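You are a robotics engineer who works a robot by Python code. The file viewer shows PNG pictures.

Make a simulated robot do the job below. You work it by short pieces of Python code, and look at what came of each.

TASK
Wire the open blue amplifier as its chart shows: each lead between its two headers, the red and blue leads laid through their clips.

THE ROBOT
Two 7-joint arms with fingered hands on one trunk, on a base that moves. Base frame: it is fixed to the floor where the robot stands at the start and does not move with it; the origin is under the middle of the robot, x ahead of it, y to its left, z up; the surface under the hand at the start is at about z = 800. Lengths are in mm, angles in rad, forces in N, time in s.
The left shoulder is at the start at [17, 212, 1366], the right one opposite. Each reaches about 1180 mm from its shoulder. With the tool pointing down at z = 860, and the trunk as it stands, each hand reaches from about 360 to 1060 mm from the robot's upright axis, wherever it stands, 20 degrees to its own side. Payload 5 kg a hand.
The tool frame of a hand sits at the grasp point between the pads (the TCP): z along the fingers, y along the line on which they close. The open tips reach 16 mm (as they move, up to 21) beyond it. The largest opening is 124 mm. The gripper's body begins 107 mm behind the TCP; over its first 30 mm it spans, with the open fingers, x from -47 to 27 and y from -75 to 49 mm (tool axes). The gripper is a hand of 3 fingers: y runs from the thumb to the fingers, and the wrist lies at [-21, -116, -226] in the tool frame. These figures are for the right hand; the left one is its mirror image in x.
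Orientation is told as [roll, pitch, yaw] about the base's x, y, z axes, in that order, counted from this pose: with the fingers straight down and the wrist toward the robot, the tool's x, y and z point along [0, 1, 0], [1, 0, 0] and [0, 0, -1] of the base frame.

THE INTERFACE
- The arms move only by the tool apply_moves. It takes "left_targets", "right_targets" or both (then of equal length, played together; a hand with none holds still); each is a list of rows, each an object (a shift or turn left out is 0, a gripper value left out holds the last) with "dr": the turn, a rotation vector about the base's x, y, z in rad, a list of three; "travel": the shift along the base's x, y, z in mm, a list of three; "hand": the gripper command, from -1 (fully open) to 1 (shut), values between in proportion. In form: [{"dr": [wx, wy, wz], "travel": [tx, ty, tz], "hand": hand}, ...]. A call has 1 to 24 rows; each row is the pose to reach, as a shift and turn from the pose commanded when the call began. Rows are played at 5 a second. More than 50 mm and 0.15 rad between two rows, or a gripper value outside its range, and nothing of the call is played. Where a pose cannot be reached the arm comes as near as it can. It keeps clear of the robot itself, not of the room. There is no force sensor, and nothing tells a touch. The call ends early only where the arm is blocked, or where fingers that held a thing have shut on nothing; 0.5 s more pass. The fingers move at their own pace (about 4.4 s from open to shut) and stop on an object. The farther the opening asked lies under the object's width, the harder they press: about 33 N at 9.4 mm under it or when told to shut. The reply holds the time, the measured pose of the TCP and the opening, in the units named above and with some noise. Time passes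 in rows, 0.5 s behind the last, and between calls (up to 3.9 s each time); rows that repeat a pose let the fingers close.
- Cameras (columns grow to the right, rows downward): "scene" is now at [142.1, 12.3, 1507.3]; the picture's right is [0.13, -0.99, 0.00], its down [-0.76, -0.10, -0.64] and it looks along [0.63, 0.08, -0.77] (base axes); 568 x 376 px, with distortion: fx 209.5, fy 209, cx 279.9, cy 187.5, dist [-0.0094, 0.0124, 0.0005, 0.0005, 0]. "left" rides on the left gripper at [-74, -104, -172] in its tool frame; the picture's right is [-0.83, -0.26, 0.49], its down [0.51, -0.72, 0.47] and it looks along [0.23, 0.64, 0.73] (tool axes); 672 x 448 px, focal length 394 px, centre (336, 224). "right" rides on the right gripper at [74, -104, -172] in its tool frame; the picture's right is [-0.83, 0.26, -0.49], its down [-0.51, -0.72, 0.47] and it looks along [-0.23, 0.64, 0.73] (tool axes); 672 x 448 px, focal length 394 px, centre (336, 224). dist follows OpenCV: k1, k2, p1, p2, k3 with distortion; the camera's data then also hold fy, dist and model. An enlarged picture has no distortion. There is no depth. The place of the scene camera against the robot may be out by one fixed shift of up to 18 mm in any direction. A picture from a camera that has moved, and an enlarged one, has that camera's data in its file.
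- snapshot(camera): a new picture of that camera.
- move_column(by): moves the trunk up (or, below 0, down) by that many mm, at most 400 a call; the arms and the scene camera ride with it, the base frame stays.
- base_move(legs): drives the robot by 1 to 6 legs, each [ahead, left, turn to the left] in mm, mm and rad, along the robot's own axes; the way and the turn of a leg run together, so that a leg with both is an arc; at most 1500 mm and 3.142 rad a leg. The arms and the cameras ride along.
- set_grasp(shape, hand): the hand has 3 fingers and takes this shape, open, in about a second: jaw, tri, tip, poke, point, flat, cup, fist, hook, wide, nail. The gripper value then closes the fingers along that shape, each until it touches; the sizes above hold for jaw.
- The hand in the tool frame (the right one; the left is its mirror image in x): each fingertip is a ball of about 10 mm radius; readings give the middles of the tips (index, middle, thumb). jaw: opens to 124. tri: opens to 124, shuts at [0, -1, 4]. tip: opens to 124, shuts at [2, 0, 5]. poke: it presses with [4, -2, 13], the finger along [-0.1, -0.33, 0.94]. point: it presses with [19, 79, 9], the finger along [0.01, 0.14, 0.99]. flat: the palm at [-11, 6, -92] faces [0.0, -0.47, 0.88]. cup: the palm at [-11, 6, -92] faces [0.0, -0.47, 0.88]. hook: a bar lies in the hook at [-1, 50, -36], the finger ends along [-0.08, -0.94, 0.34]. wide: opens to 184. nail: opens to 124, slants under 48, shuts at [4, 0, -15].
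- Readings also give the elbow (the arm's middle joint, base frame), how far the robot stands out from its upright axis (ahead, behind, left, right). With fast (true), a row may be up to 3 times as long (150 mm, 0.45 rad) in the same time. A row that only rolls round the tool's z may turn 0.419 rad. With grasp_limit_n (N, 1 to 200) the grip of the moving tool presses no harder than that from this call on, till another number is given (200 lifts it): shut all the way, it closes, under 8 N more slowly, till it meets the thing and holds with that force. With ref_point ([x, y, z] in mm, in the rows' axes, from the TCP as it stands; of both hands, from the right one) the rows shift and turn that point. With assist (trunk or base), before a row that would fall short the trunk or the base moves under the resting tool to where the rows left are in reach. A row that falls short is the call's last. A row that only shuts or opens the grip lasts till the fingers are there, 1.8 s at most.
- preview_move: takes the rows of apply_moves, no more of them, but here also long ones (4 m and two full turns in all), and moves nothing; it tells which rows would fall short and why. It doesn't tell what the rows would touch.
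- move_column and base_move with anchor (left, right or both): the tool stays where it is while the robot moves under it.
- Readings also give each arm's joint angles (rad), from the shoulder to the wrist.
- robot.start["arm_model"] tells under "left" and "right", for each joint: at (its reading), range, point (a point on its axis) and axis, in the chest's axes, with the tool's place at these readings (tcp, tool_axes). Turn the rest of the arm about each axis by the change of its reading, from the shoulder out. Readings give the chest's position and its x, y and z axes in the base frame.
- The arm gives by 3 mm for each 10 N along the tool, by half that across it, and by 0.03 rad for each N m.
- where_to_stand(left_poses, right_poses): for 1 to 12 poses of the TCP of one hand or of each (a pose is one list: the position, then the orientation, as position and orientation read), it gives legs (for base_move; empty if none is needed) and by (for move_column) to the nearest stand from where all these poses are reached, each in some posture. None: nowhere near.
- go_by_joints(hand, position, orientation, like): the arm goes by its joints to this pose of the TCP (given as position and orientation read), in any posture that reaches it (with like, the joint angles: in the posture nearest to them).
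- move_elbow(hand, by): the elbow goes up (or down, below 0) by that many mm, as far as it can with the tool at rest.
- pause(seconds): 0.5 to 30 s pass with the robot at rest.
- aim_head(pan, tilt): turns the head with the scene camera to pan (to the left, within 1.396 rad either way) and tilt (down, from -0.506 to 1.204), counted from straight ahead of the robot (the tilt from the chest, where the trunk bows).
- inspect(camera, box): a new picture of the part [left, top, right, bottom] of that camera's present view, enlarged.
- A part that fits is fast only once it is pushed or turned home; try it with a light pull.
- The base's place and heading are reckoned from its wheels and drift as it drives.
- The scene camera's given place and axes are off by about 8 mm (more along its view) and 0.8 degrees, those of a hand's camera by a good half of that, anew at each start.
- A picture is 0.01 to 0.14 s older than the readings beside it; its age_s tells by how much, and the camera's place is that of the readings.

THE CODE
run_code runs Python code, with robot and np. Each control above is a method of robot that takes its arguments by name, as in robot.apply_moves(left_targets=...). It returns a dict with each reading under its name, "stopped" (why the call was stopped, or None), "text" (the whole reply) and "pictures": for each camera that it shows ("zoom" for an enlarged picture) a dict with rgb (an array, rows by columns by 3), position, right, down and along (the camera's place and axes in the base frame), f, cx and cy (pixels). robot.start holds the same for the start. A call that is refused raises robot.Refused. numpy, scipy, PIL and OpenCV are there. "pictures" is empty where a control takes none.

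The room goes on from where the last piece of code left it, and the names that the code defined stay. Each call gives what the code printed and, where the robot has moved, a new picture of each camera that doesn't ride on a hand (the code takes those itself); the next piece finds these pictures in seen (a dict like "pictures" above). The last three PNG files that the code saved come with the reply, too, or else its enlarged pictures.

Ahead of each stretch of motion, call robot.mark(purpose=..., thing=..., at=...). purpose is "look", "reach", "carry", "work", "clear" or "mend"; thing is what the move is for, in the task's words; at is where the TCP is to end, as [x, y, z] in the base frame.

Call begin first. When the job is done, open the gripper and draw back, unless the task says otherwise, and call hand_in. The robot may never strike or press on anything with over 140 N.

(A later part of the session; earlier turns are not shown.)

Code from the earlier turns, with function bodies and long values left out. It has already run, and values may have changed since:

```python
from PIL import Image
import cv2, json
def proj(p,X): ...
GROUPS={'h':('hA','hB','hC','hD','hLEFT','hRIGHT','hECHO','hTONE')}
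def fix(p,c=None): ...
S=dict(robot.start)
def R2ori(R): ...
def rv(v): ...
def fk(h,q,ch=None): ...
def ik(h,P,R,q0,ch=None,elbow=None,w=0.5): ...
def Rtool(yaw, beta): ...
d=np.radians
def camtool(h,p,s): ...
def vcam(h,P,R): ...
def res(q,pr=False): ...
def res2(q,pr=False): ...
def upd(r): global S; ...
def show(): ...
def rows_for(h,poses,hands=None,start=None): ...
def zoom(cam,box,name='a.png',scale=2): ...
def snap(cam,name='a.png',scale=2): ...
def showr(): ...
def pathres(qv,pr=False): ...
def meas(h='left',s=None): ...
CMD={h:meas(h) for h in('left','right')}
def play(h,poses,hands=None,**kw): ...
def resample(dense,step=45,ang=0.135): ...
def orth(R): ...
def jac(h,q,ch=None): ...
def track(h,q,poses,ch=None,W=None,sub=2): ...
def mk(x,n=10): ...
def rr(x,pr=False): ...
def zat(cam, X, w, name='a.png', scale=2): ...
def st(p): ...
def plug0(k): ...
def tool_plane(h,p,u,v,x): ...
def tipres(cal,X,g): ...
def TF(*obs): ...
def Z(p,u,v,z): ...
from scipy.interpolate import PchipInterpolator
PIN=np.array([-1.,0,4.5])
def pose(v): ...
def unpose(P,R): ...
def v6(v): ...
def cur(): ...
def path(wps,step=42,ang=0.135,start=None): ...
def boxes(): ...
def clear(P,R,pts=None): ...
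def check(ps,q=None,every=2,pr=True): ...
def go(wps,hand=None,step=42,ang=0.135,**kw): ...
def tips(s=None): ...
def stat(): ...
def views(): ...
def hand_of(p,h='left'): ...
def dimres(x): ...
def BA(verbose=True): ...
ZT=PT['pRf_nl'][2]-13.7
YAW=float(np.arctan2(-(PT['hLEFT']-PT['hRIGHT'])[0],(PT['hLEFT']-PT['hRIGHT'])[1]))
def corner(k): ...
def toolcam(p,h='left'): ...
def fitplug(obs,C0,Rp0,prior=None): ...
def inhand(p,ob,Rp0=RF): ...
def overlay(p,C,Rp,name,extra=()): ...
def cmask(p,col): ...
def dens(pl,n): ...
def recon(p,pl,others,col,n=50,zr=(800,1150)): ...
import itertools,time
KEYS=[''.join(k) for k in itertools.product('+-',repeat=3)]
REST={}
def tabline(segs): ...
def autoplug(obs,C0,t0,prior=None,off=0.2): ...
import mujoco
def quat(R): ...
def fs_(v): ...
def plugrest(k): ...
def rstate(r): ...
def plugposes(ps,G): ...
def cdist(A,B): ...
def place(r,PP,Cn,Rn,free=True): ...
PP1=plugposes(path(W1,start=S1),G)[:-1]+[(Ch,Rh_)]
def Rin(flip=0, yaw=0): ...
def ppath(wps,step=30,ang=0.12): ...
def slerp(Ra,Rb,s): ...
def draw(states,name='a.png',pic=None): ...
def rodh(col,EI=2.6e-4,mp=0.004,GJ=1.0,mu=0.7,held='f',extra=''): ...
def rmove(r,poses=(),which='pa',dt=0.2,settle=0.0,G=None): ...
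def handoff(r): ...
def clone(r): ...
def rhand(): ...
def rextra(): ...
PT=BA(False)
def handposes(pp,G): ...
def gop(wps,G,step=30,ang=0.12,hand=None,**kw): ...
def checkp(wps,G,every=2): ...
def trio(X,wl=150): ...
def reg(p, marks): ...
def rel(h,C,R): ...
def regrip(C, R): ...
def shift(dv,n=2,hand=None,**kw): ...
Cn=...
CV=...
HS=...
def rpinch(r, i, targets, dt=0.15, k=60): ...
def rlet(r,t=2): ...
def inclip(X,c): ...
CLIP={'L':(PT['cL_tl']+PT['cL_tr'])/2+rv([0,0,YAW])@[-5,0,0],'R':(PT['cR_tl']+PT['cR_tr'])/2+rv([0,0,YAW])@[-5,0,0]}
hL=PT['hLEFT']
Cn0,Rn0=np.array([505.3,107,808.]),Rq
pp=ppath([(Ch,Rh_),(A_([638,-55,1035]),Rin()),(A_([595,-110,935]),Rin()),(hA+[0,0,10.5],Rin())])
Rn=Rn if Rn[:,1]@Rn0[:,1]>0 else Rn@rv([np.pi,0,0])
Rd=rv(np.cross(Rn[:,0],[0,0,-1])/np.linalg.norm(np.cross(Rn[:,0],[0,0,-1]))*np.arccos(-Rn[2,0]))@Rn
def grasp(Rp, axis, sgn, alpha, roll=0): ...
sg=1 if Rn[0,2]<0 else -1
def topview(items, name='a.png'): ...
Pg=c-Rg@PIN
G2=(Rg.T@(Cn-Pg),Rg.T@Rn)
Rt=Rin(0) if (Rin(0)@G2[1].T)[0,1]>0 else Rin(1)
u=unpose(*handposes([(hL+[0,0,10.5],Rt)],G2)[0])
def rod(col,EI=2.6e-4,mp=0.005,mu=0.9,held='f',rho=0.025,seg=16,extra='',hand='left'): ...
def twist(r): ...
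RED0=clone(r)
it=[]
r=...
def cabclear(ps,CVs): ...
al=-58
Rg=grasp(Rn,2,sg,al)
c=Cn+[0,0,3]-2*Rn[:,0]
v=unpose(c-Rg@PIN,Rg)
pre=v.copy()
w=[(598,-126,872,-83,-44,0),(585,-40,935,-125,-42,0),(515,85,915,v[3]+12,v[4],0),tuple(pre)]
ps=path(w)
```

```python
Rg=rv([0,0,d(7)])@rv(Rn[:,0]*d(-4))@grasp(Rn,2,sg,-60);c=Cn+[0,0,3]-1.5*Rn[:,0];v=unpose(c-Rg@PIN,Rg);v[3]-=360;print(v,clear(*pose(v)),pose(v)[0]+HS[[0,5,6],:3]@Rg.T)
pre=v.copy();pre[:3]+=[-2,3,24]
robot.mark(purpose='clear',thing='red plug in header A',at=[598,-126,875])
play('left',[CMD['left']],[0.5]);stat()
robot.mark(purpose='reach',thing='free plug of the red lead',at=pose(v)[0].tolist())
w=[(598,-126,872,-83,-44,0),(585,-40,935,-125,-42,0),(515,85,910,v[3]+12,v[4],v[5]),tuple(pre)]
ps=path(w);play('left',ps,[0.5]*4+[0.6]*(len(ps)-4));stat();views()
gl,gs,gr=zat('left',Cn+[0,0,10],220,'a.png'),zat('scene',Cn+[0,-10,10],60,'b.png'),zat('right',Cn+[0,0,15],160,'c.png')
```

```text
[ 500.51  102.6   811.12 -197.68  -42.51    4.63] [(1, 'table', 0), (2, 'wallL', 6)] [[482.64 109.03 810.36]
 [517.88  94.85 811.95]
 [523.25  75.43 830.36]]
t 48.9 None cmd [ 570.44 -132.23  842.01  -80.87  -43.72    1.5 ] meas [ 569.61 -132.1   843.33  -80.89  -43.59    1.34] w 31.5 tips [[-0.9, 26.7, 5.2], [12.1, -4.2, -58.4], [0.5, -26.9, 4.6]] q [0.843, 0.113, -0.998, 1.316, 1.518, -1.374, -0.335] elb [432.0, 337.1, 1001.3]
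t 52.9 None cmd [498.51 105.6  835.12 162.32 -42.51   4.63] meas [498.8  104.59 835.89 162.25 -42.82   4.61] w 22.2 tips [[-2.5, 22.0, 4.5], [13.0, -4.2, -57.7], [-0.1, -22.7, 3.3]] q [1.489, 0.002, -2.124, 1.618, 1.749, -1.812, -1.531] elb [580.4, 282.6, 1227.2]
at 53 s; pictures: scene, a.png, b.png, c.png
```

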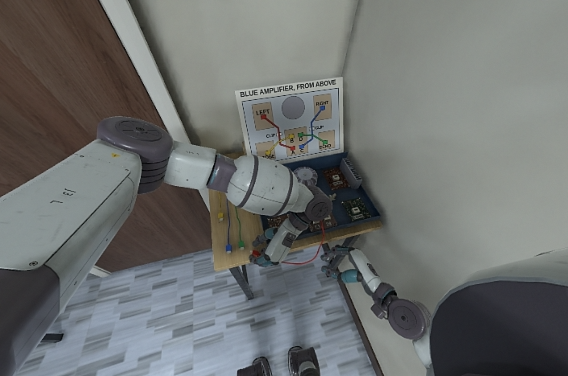

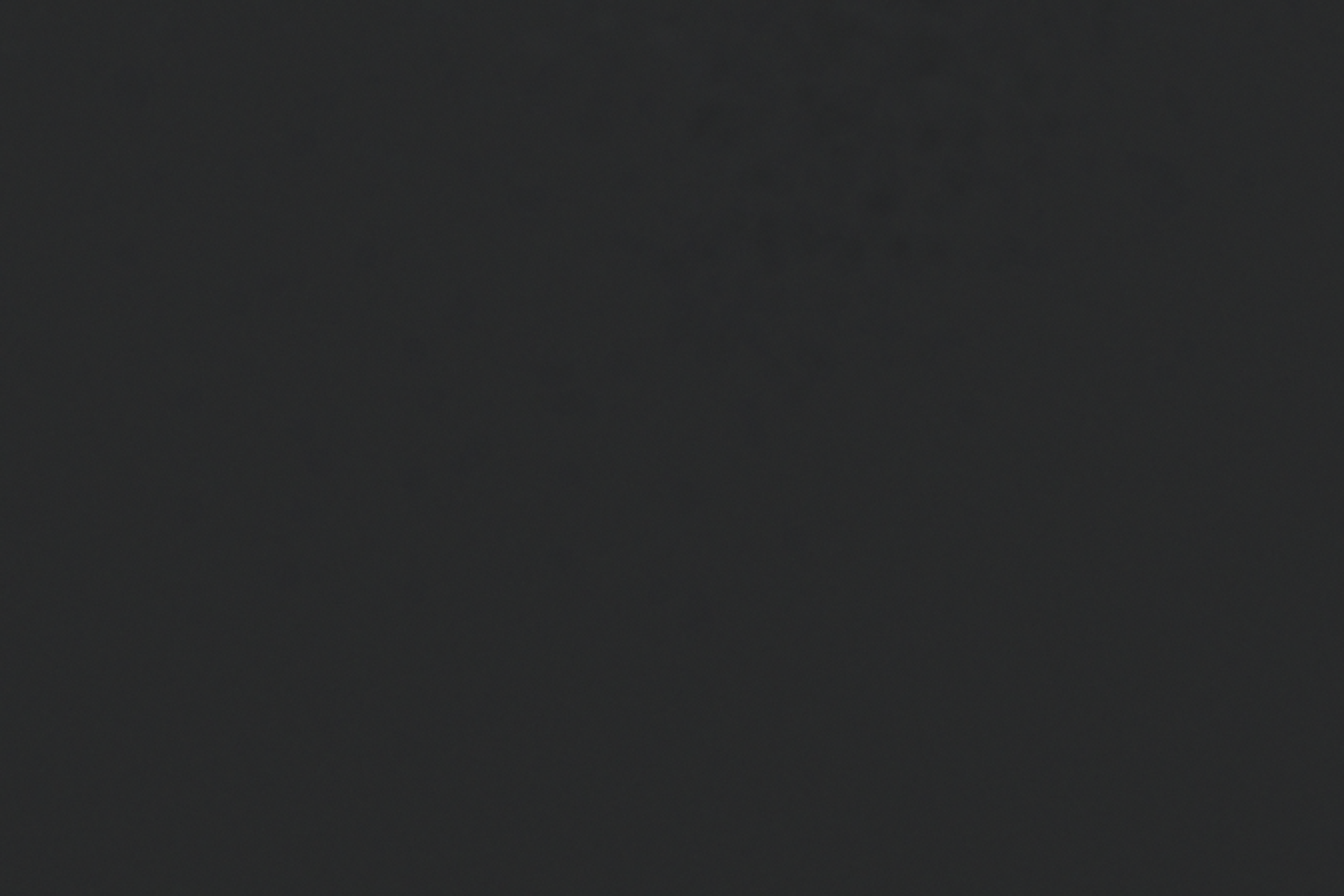

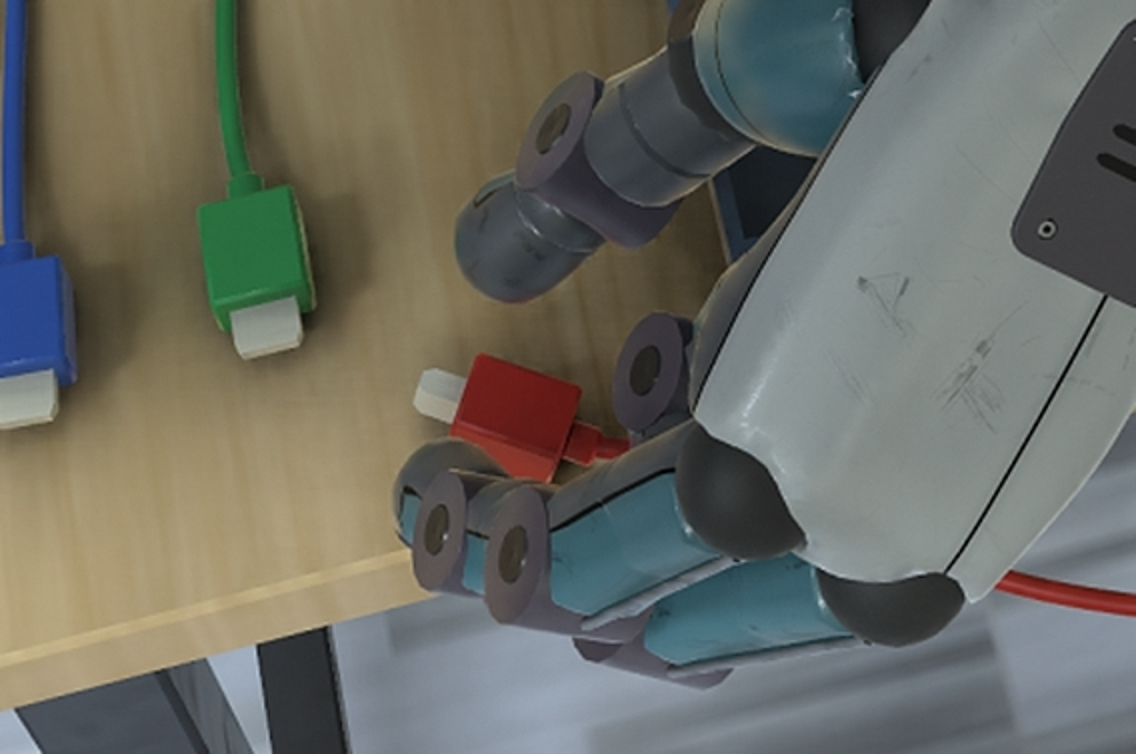

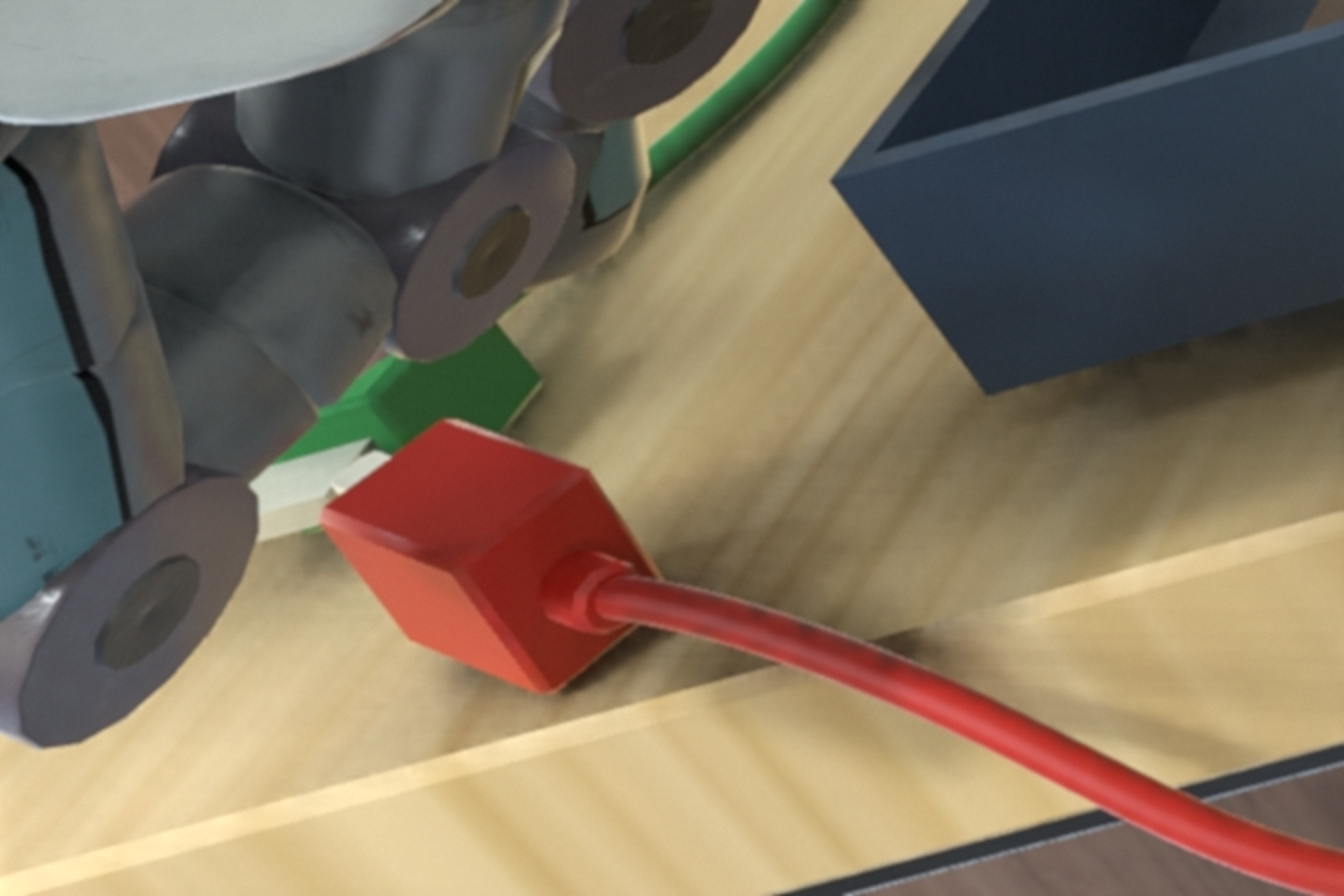

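```python
pts=fk('left',S['left_joint angles'])[2];cpos=gl['position'];a=pts[5]-pts[3];s_=(cpos-pts[3])@a/(a@a);print('camera to forearm axis',s_,np.linalg.norm(cpos-pts[3]-s_*a))
print('pred',proj(fix(gs),tips()).T*2)
tp=tips();th=Z(gs,507,248,tp[2,2]);ix=Z(gs,443,488,tp[0,2]);print(th-tp[2],ix-tp[0])
Cs,Rs=fitplug([(fix(gs),{k:u_ for k,u_ in zip([min(KEYS,key=lambda k:np.linalg.norm(proj(fix(gs),Cn+Rn@corner(k))*2-u_)) for u_ in[(479,353),(582,385),(557,455),(453,424),(547,484)]],[(479,353),(582,385),(557,455),(453,424),(547,484)])})],Cn,Rn,lambda C,R:[(C[2]-809.5)/.3]);print(Cs,Rs[:,0],Cn)
print('tips rel plug',(np.array([ix,th])-Cs)@Rn,unpose(*hand_of(gl)))
snap('left','a.png');snap('right','b.png')
```

```text
camera to forearm axis 0.7654145126933634 37.622957842485825
pred [[460.3  489.04]
 [783.74 313.84]
 [527.18 240.06]]
[-0.61  3.68  0.  ] [0.89 2.82 0.  ]
fit rms mm 0.16 max 0.34
[498.85 103.63 809.49] [0.45 0.87 0.2 ] [501.18 103.91 808.45]
tips rel plug [[  8.1  -24.75  23.2 ]
 [ 10.78 -26.46 -19.74]] [497.56 105.88 836.48 161.99 -42.83   4.52]
at 53 s; pictures: a.png, b.png
```

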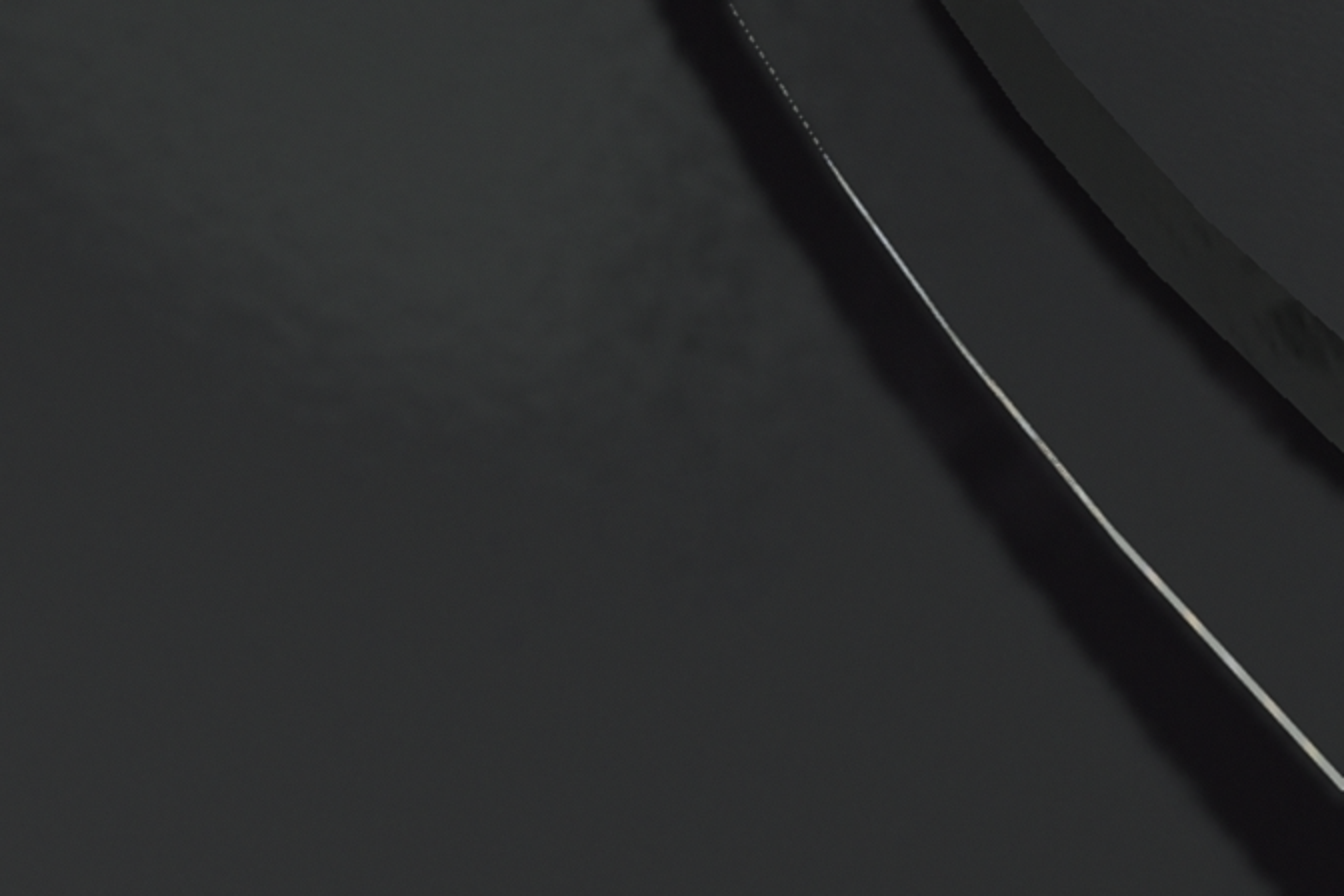

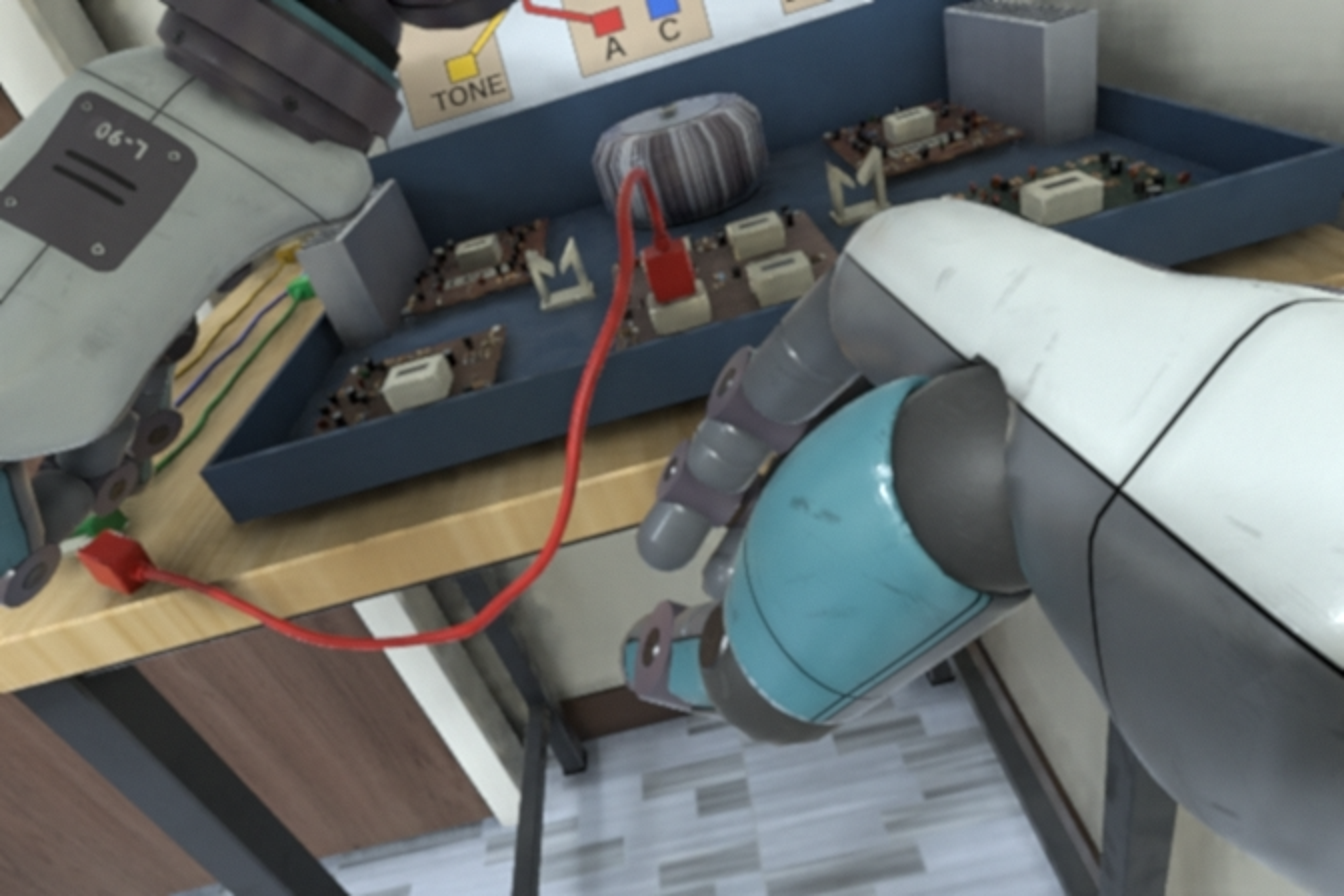

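```python
print([Z(gs,u_,v_,z) for u_,v_,z in[(675,215,850),(640,246,848),(660,235,843)]],Z(gs,728,262,833),Z(gs,710,185,833))
dv=Rn@[-10.5,23,0.5];print(dv)
shift(dv,3);views()
gs,gr=zat('scene',Cn+[0,-10,10],60,'b.png'),zat('right',Cn+[0,0,15],160,'c.png');print(tips())
```

```text
[array([512.7 ,  68.81, 850.  ]), array([509.35,  75.78, 848.  ]), array([512.67,  71.95, 843.  ])] [509.18  60.9  833.  ] [524.19  61.32 833.  ]
[ -3.01  -4.35 -24.73]
t 54.0 None cmd [495.5  101.26 810.4  162.32 -42.51   4.63] meas [495.8  101.28 814.28 162.33 -42.64   4.75] w 22.7 tips [[-2.5, 22.0, 4.5], [13.0, -4.2, -57.7], [-1.5, -23.5, 4.2]] q [1.452, -0.014, -2.136, 1.574, 1.721, -1.799, -1.541] elb [575.5, 277.3, 1208.4]
[[475.62 110.16 813.95]
 [478.94  51.53 850.65]
 [517.74  93.08 816.27]]
at 54 s; pictures: scene, r.png, b.png, c.png
```

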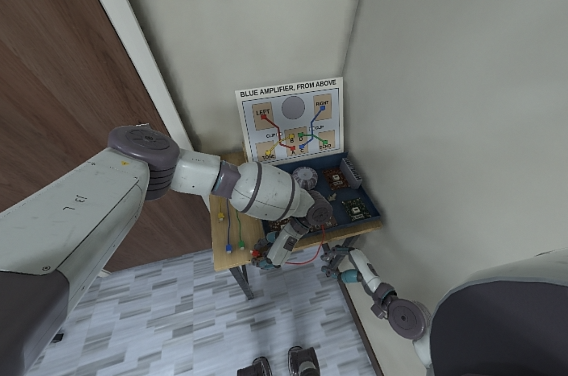

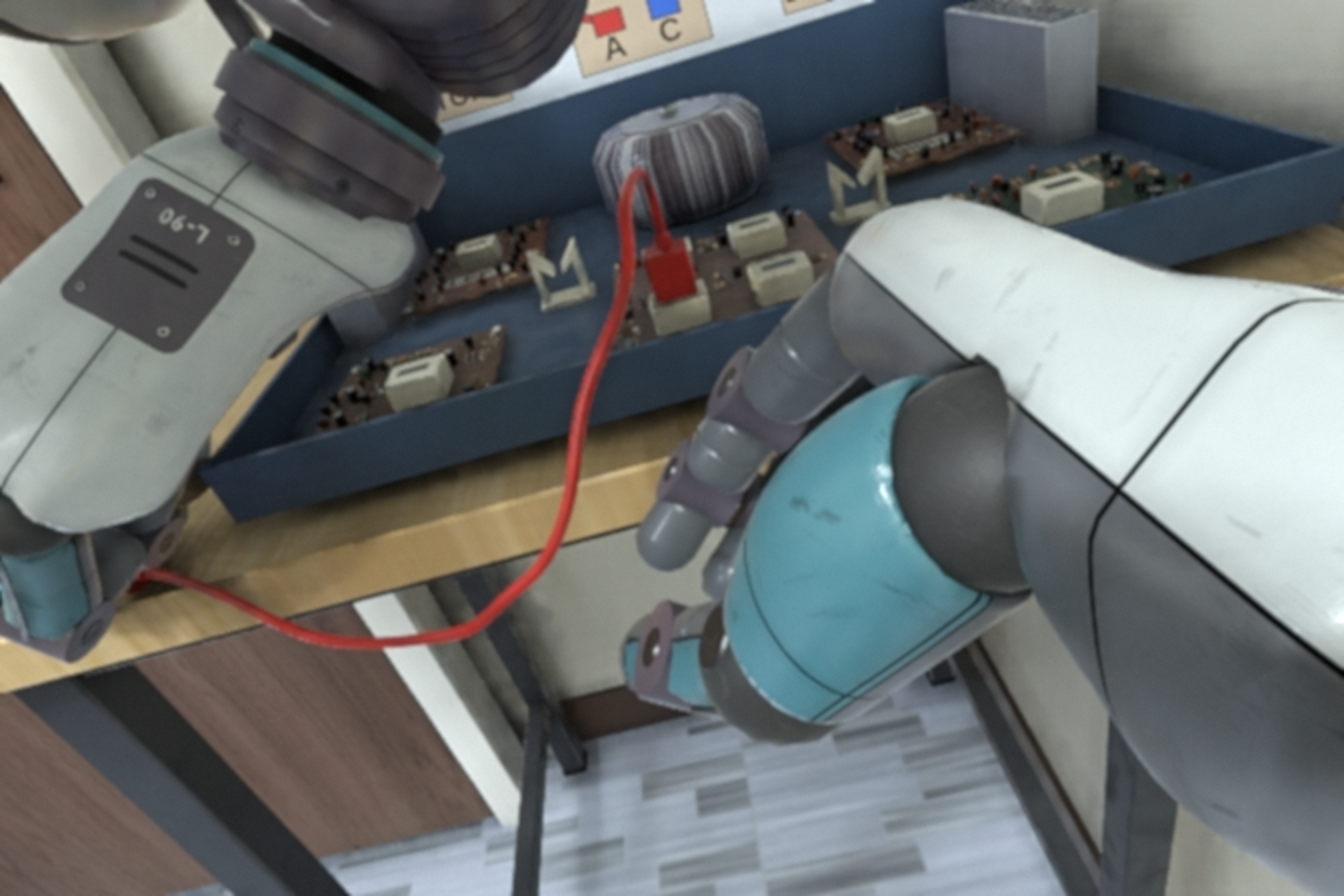

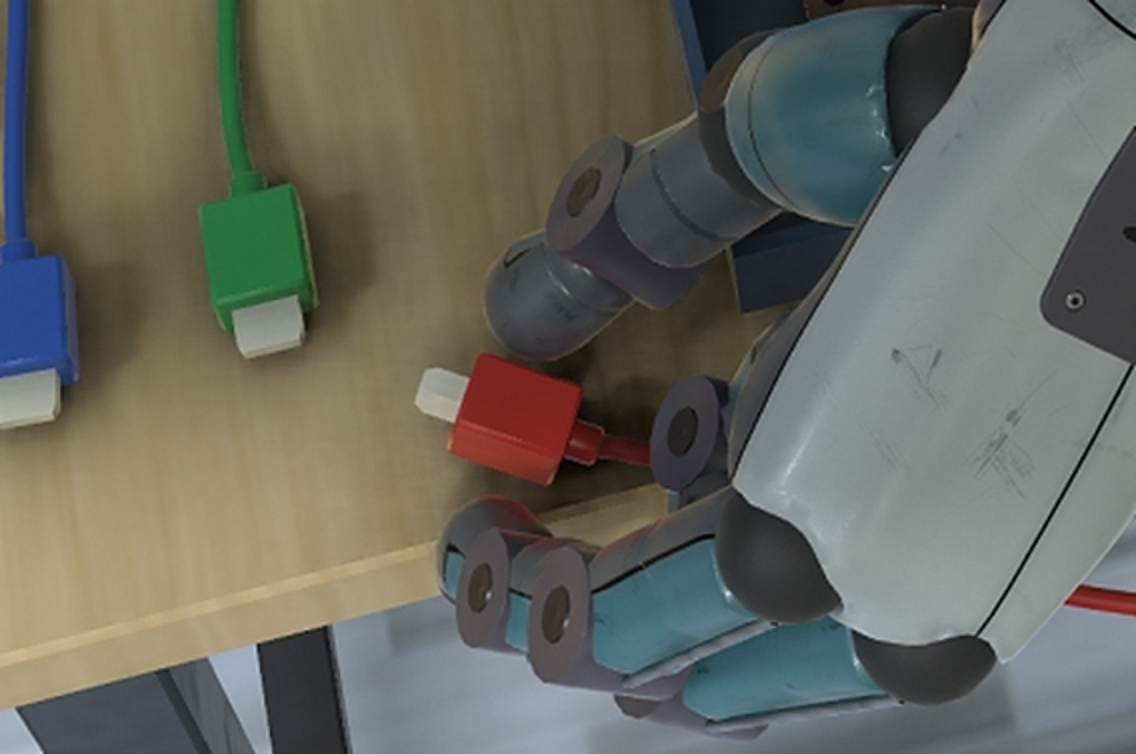

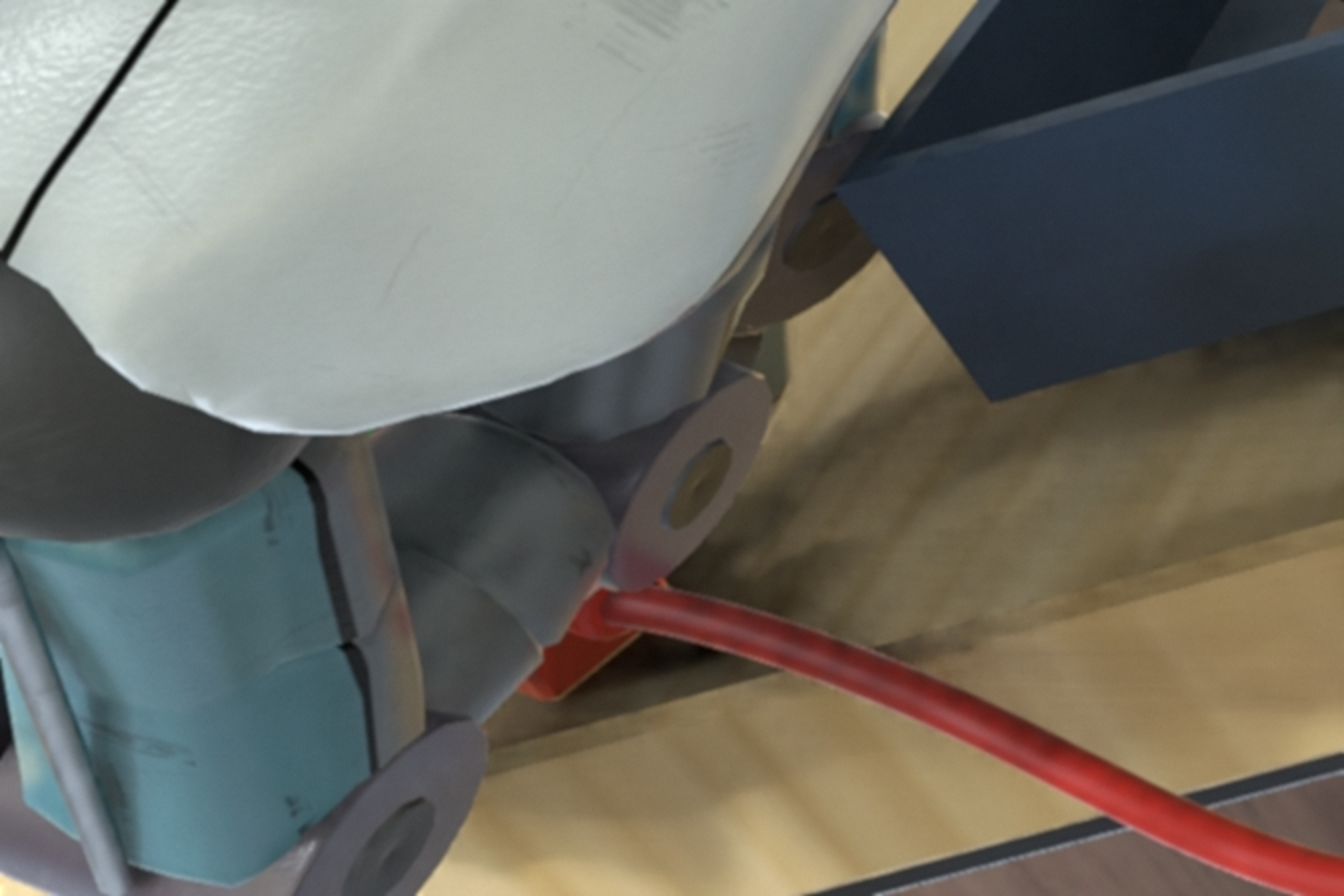

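```python
print(unpose(*hand_of(zat('left',Cn,200))))
for z in(812,815): print(z,(np.array([Z(gs,490,546,z-2),Z(gs,537,306,z)])-Cs)@Rn)
P,R=CMD['left'];c=P+R@PIN;R2=rv([0,0,d(-2)])@R;b=(c+[-0.5,0.3,-2]-R2@PIN,R2)
play('left',[(P,R),b,b],[0.67,0.67,1],grasp_limit_n=22);stat();views()
gs=zat('scene',Cn+[0,-10,10],60,'b.png');print(tips())
```

```text
[496.95 101.25 812.6  162.26 -42.62   4.8 ]
812 [[ -2.94  -0.97  23.17]
 [  2.37  -2.22 -19.96]]
815 [[ -2.87  -4.02  24.08]
 [  2.42  -5.27 -18.86]]
t 55.7 None cmd [495.   101.56 808.4  160.32 -42.51   4.63] meas [495.01 101.53 810.47 160.44 -42.53   4.67] w 9.5 tips [[-3.2, 13.8, 4.7], [13.6, -5.4, -62.9], [-3.1, -13.3, 2.9]] q [1.452, -0.017, -2.145, 1.585, 1.703, -1.799, -1.553] elb [570.8, 272.0, 1208.9]
[[482.9  108.5  810.98]
 [476.    48.35 850.43]
 [507.29  96.89 813.86]]
at 56 s; pictures: scene, s.png, r.png, b.png
```

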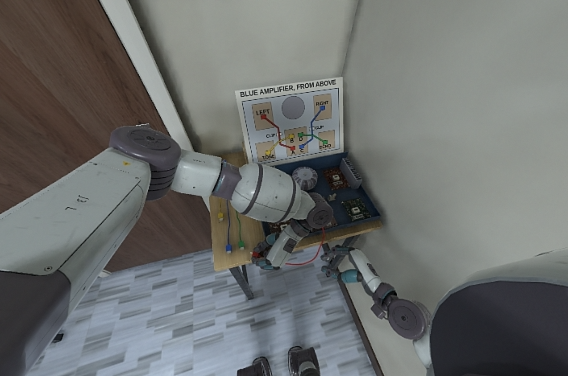

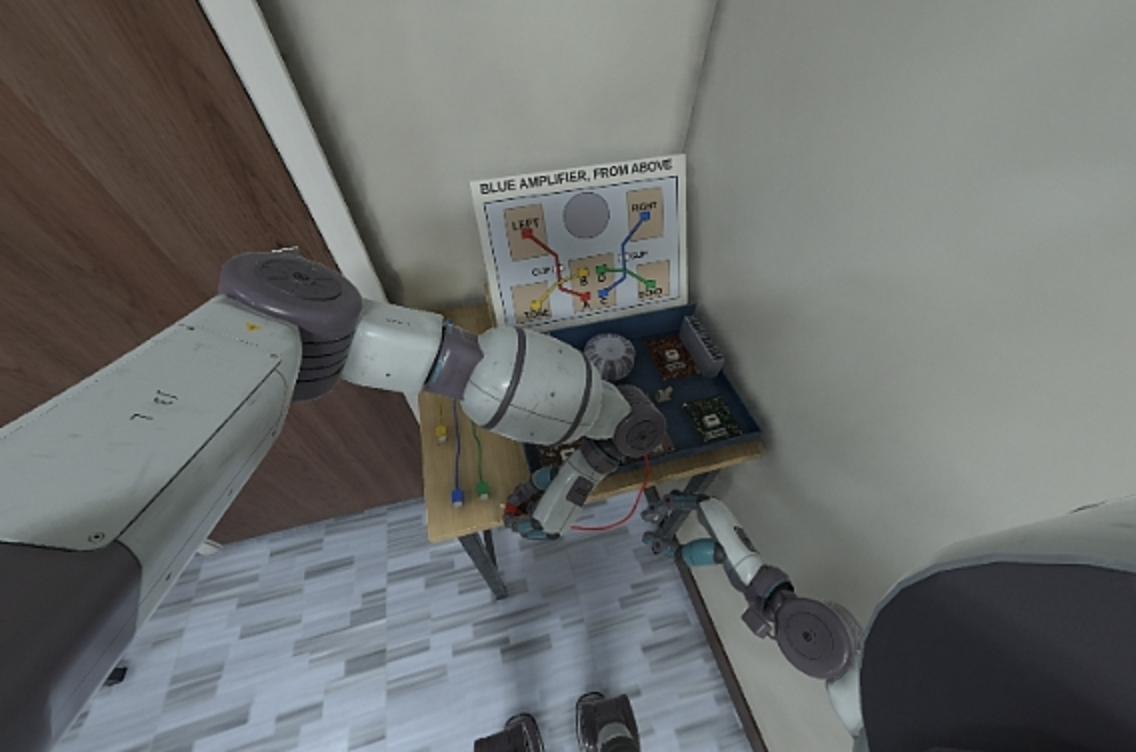

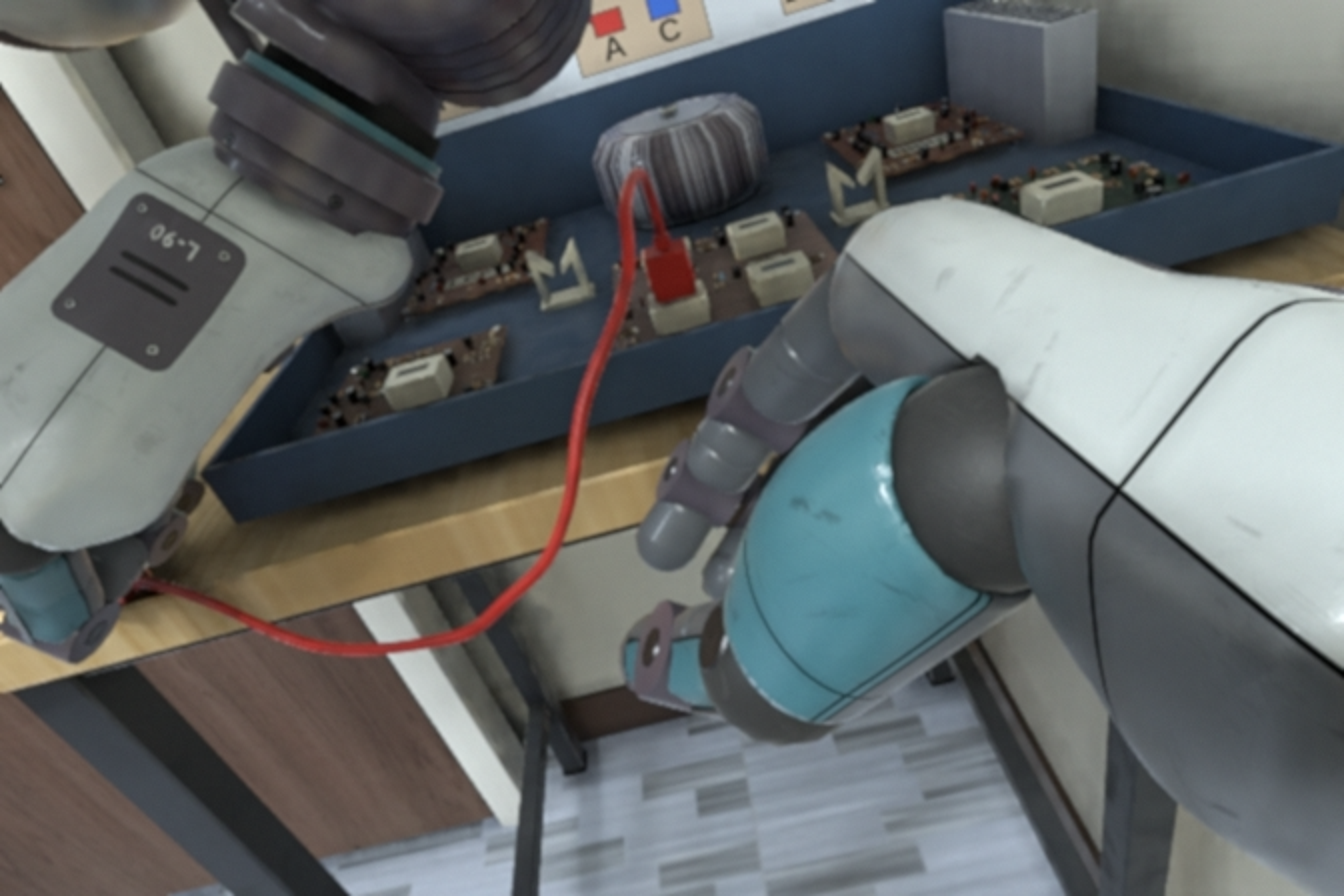

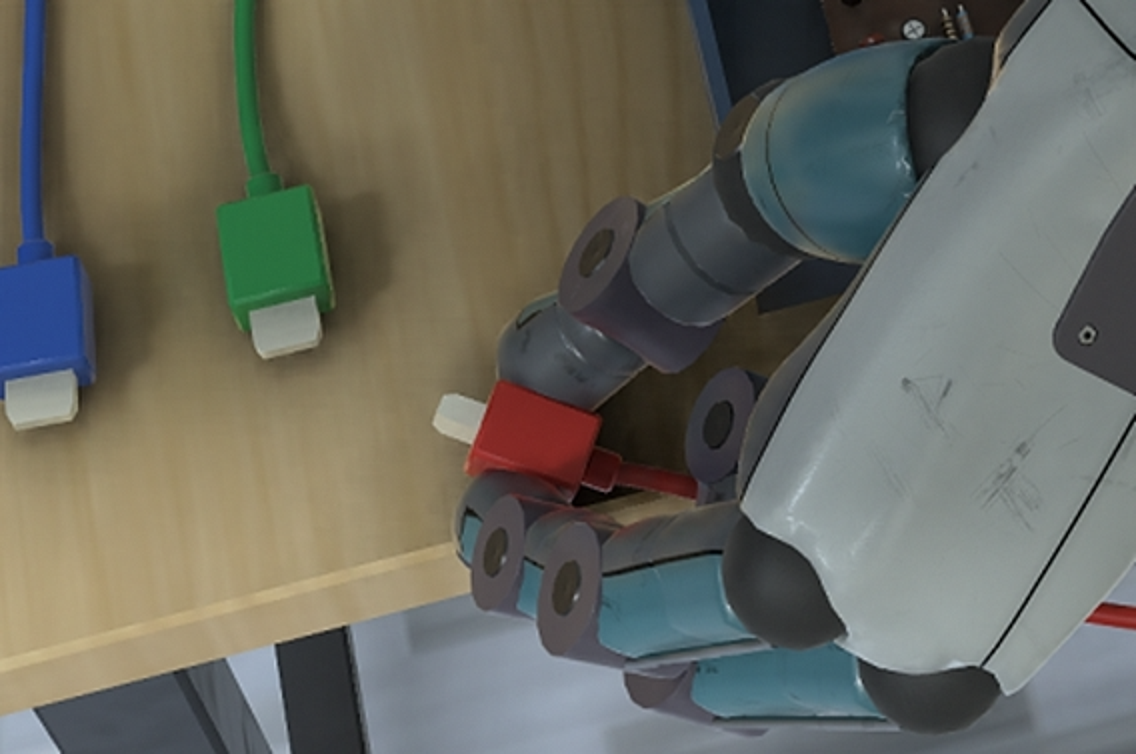

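```python
Cs2,Rs2=autoplug([(fix(gs),[(497,381),(602,418),(579,484),(475,449),(465,472)],{'t00':(440,414),'boot':(617,471)})],[496,104,809.5],Rn[:,0],lambda C,R:[(C[2]-809.5)/.3,(R[2,0]-.2)/.05],off=5)
if Rs2[:,1]@Rn[:,1]<0: Rs2=Rs2@rv([np.pi,0,0])
P,R=meas();G2=(R.T@(Cs2+[0,-2,0]-P),R.T@Rs2);print(G2)
def path(wps,step=42,ang=0.135,start=None):
    V=np.array([cur() if start is None else v6(start)]+[v6(w) for w in wps]);V[0,3]+=360*np.round((V[1,3]-V[0,3])/360)
    dl=np.sqrt(np.sum(np.diff(V[:,:3],axis=0)**2,1)+np.sum((np.diff(V[:,3:],axis=0)*4)**2,1))+1e-6
    t=np.r_[0,np.cumsum(dl)];f=PchipInterpolator(t,V)
    return resample([pose(f(s)) for s in np.unique(np.r_[np.linspace(0,t[-1],120),t])],step,ang)
u=unpose(*handposes([(hL+[0,0,10.5],Rt)],G2)[0]);print(u)
WB=[(505,105,880,-195,-32,4),(620,70,960,-140,25,2),(705,25,950,-60,52,0),(730,-8,890,u[3]-3,u[4],u[5]),tuple(u)]
ps=path(WB);check(ps,every=3);print(robot.preview_move(left_targets=rows_for('left',ps[1::2],start=CMD['left']))['text'])
it=[]
for EI,mu in((2.2e-4,0.9),(2.6e-4,0.5),(1.9e-4,0.7)):
    r=rod('R',EI,mu=mu);place(r,PP1,Cn0+[-1,0,3],Rn0,free=False)
    for i,p in enumerate(pp): s=(i+1)/len(pp);rmove(r,[p]);rmove(r,[(Cn0+(Cn-Cn0)*s+[0,0,3],slerp(Rn0,Rn,s))],1,dt=0.05)
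    rmove(r,plugposes(ps,G2),1,G=G2,settle=2);it.append((rstate(r),ps[-1]));print(inclip(rstate(r)[0],'L'))
topview(it)
```

```text
rms 0.34 off [-0.  0.] C [494.19 103.87 809.48] t [0.46 0.87 0.18] w [-0.52  0.1   0.85] n [ 0.72 -0.49  0.5 ]
(array([-0.36,  0.94,  5.19]), array([[-0.84,  0.51,  0.17],
       [-0.1 , -0.47,  0.88],
       [ 0.53,  0.72,  0.45]]))
[731.27 -14.63 839.79 -16.87  57.22 -11.17]
2 [515 104 898 169 -25   4] [ 1.56  0.21 -1.94  1.77  1.83 -1.7  -1.62] [ 584  380 1265] err 0.0 [(65, 'wallL', 5), (69, 'wallF', 5)]
5 [ 547   96  931 -177   -7    3] [ 1.55  0.41 -1.78  1.81  1.9  -1.53 -1.69] [ 563  470 1271] err 0.0 [(92, 'wallL', 0), (94, 'wallF', 0)]
8 [ 582   84  951 -161    9    3] [ 1.5   0.58 -1.65  1.85  1.92 -1.29 -1.7 ] [ 526  543 1259] err 0.0 [(97, 'sinkL', 5), (108, 'wallL', 0)]
11 [ 615   72  960 -143   23    2] [ 1.43  0.71 -1.58  1.94  1.83 -0.97 -1.59] [ 485  597 1244] err 0.0 [(90, 'sinkL', 5), (116, 'wallL', 0)]
14 [ 643   60  959 -123   33    2] [ 1.39  0.78 -1.6   2.06  1.43 -0.64 -1.16] [ 460  623 1236] err 0.0 [(83, 'sinkL', 5), (117, 'wallL', 0)]
17 [ 668   49  957 -101   41    1] [ 1.17  0.75 -1.44  2.15  0.65 -0.73 -0.45] [ 436  611 1165] err 0.0 [(78, 'sinkL', 0), (115, 'wallL', 5)]
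20 [689  37 954 -79  48   1] [ 0.96  0.59 -1.31  2.16  0.13 -1.08 -0.1 ] [ 421  549 1078] err 0.0 [(76, 'sinkL', 0), (112, 'wallL', 5)]
23 [708  22 948 -56  53   0] [ 0.88  0.37 -1.3   2.04 -0.21 -1.44  0.08] [ 424  454 1024] err 0.0 [(70, 'sinkL', 5), (102, 'wallB', 0)]
26 [726   0 914 -27  57  -9] [ 0.83  0.16 -1.31  1.77 -0.51 -1.66  0.28] [418 353 992] err 0.0 [(38, 'sinkL', 5), (66, 'wallB', 0)]
28 [731 -15 840 -17  57 -11] [ 0.78  0.05 -1.33  1.52 -0.61 -1.67  0.43] [400 302 977] err 0.0 [(10, 'trafo', 4), (17, 'floor', 5)]
every row is in reach
left fingertips at the last pose, as now bent (base frame): [[742.0, -17.0, 882.0], [698.0, -49.0, 930.0], [718.0, -6.0, 880.0]]
[([-5.2, 14.3], 28, np.int64(105))]
[([-13.5, 13.7], 19, np.int64(101))]
[([3.1, 11.2], 36, np.int64(110))]
at 56 s; pictures: scene, a.png
```

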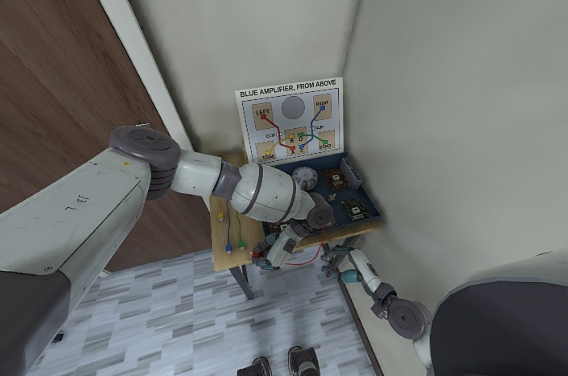

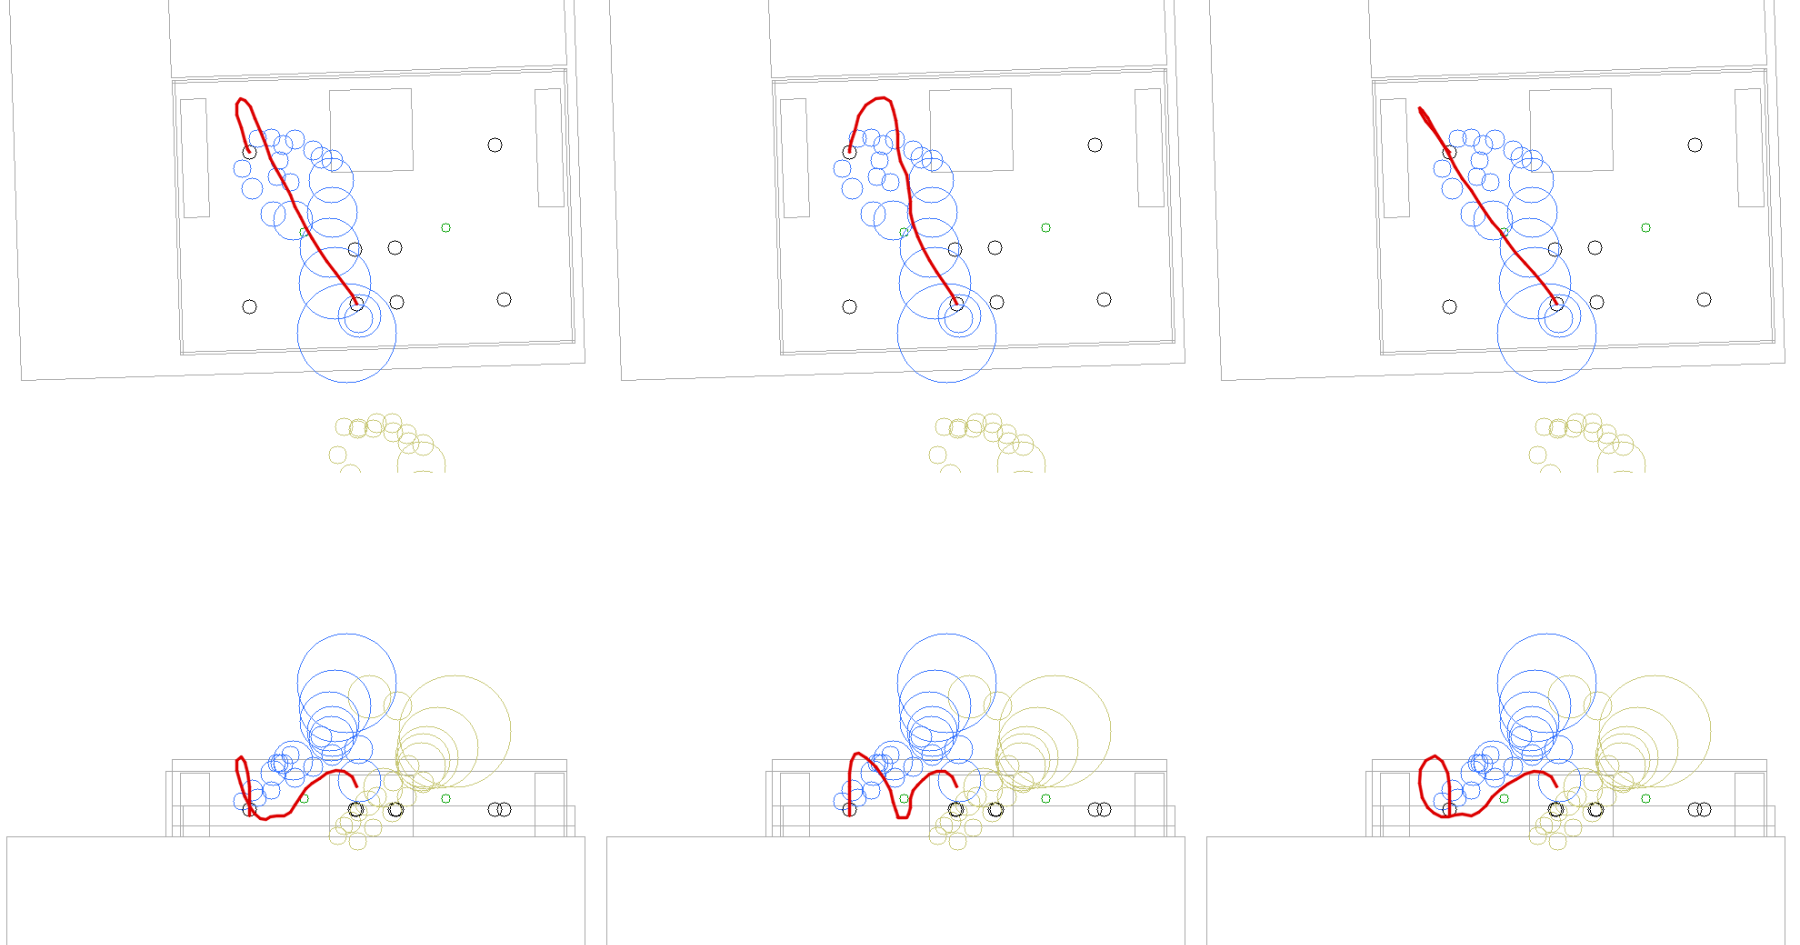

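```python
tp=tips();n_=(tp[0]-tp[2]);n_/=np.linalg.norm(n_);t_=Rs2[:,0]-n_*(n_@Rs2[:,0]);t_/=np.linalg.norm(t_);n_*=np.sign(n_@Rn[:,2]);Rs3=np.column_stack([t_,np.cross(n_,t_),n_])
P,R=meas();G2=(R.T@((tp[0]+tp[2])/2+[0,0,-2.5]-P),R.T@Rs3);u=unpose(*handposes([(hL+[0,0,10.5],Rt)],G2)[0]);print(G2,u)
REDS=[]
for EI,mu in((2.2e-4,0.9),(2.6e-4,0.5),(1.9e-4,0.7)):
    r=rod('R',EI,mu=mu);place(r,PP1,Cn0+[-1,0,3],Rn0,free=False)
    for i,p in enumerate(pp): s=(i+1)/len(pp);rmove(r,[p]);rmove(r,[(Cn0+(Cn-Cn0)*s+[0,0,3],slerp(Rn0,Rn,s))],1,dt=0.05)
    REDS.append(r)
WA=[(505,105,880,-195,-34,4),(600,60,980,-110,0,2),(690,-5,985,-20,20,0),(728,-14,900,u[3],u[4]-6,u[5]),tuple(u)]
ps=path(WA);check(ps,every=3);it=[]
for r0 in REDS:
    r=clone(r0);rmove(r,plugposes(ps,G2),1,G=G2,settle=2);it.append((rstate(r),ps[-1]));print(inclip(rstate(r)[0],'L'),twist(r))
topview(it)
```

```text
(array([-1.46,  0.4 ,  5.64]), array([[-0.84,  0.54, -0.  ],
       [-0.04, -0.05,  1.  ],
       [ 0.54,  0.84,  0.07]])) [732.05 -14.9  841.04   2.11  57.44  -4.13]
2 [515 103 904 172 -28   4] [ 1.57  0.19 -1.94  1.74  1.86 -1.73 -1.56] [ 586  369 1267] err 0.0 [(71, 'wallL', 5), (74, 'wallF', 5)]
5 [ 539   94  941 -168  -19    3] [ 1.57  0.34 -1.81  1.75  1.97 -1.58 -1.46] [ 574  438 1277] err 0.0 [(100, 'wallL', 0), (101, 'wallF', 0)]
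8 [ 561   82  962 -147  -11    3] [ 1.56  0.47 -1.72  1.78  1.99 -1.38 -1.29] [ 555  496 1279] err 0.0 [(119, 'sinkL', 5), (119, 'wallL', 0)]
11 [ 584   69  976 -126   -5    2] [ 1.56  0.58 -1.68  1.86  1.92 -1.12 -1.03] [ 532  543 1284] err 0.0 [(118, 'sinkL', 5), (132, 'wallL', 0)]
14 [ 606   56  981 -104    2    2] [ 1.59  0.65 -1.71  1.97  1.68 -0.86 -0.62] [ 516  573 1296] err 0.0 [(113, 'sinkL', 5), (139, 'wallL', 5)]
17 [627  40 982 -82   6   2] [ 1.6   0.65 -1.74  2.06  1.22 -0.78  0.03] [ 516  573 1300] err 0.0 [(107, 'sinkL', 0), (140, 'wallL', 5)]
20 [648  23 984 -60   9   1] [ 1.53  0.59 -1.68  2.1   0.81 -1.01  0.61] [ 527  547 1271] err 0.0 [(107, 'sinkL', 0), (143, 'wallL', 5)]
23 [669   6 985 -37  14   1] [ 1.49  0.45 -1.65  2.07  0.62 -1.35  0.99] [ 550  490 1249] err 0.0 [(107, 'sinkL', 5), (146, 'trafo', 0)]
26 [695  -7 983 -17  22   0] [ 1.49  0.27 -1.66  1.92  0.56 -1.71  1.22] [ 574  404 1242] err 0.0 [(108, 'sinkL', 5), (129, 'wallB', 0)]
29 [718 -12 942  -2  40  -3] [ 1.47  0.04 -1.79  1.62  0.53 -1.97  1.26] [ 579  296 1227] err 0.0 [(74, 'sinkL', 5), (84, 'wallB', 0)]
32 [732 -15 841   2  57  -4] [ 1.38 -0.18 -2.02  1.2   0.54 -1.95  1.19] [ 549  194 1185] err 0.0 [(9, 'trafo', 4), (20, 'floor', 5)]
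[([106.0, 101.1], 13, np.int64(236))] -216
[([55.9, 138.7], 24, np.int64(221))] -240
[([123.7, 67.6], 12, np.int64(239))] -189
at 56 s; pictures: a.png
```

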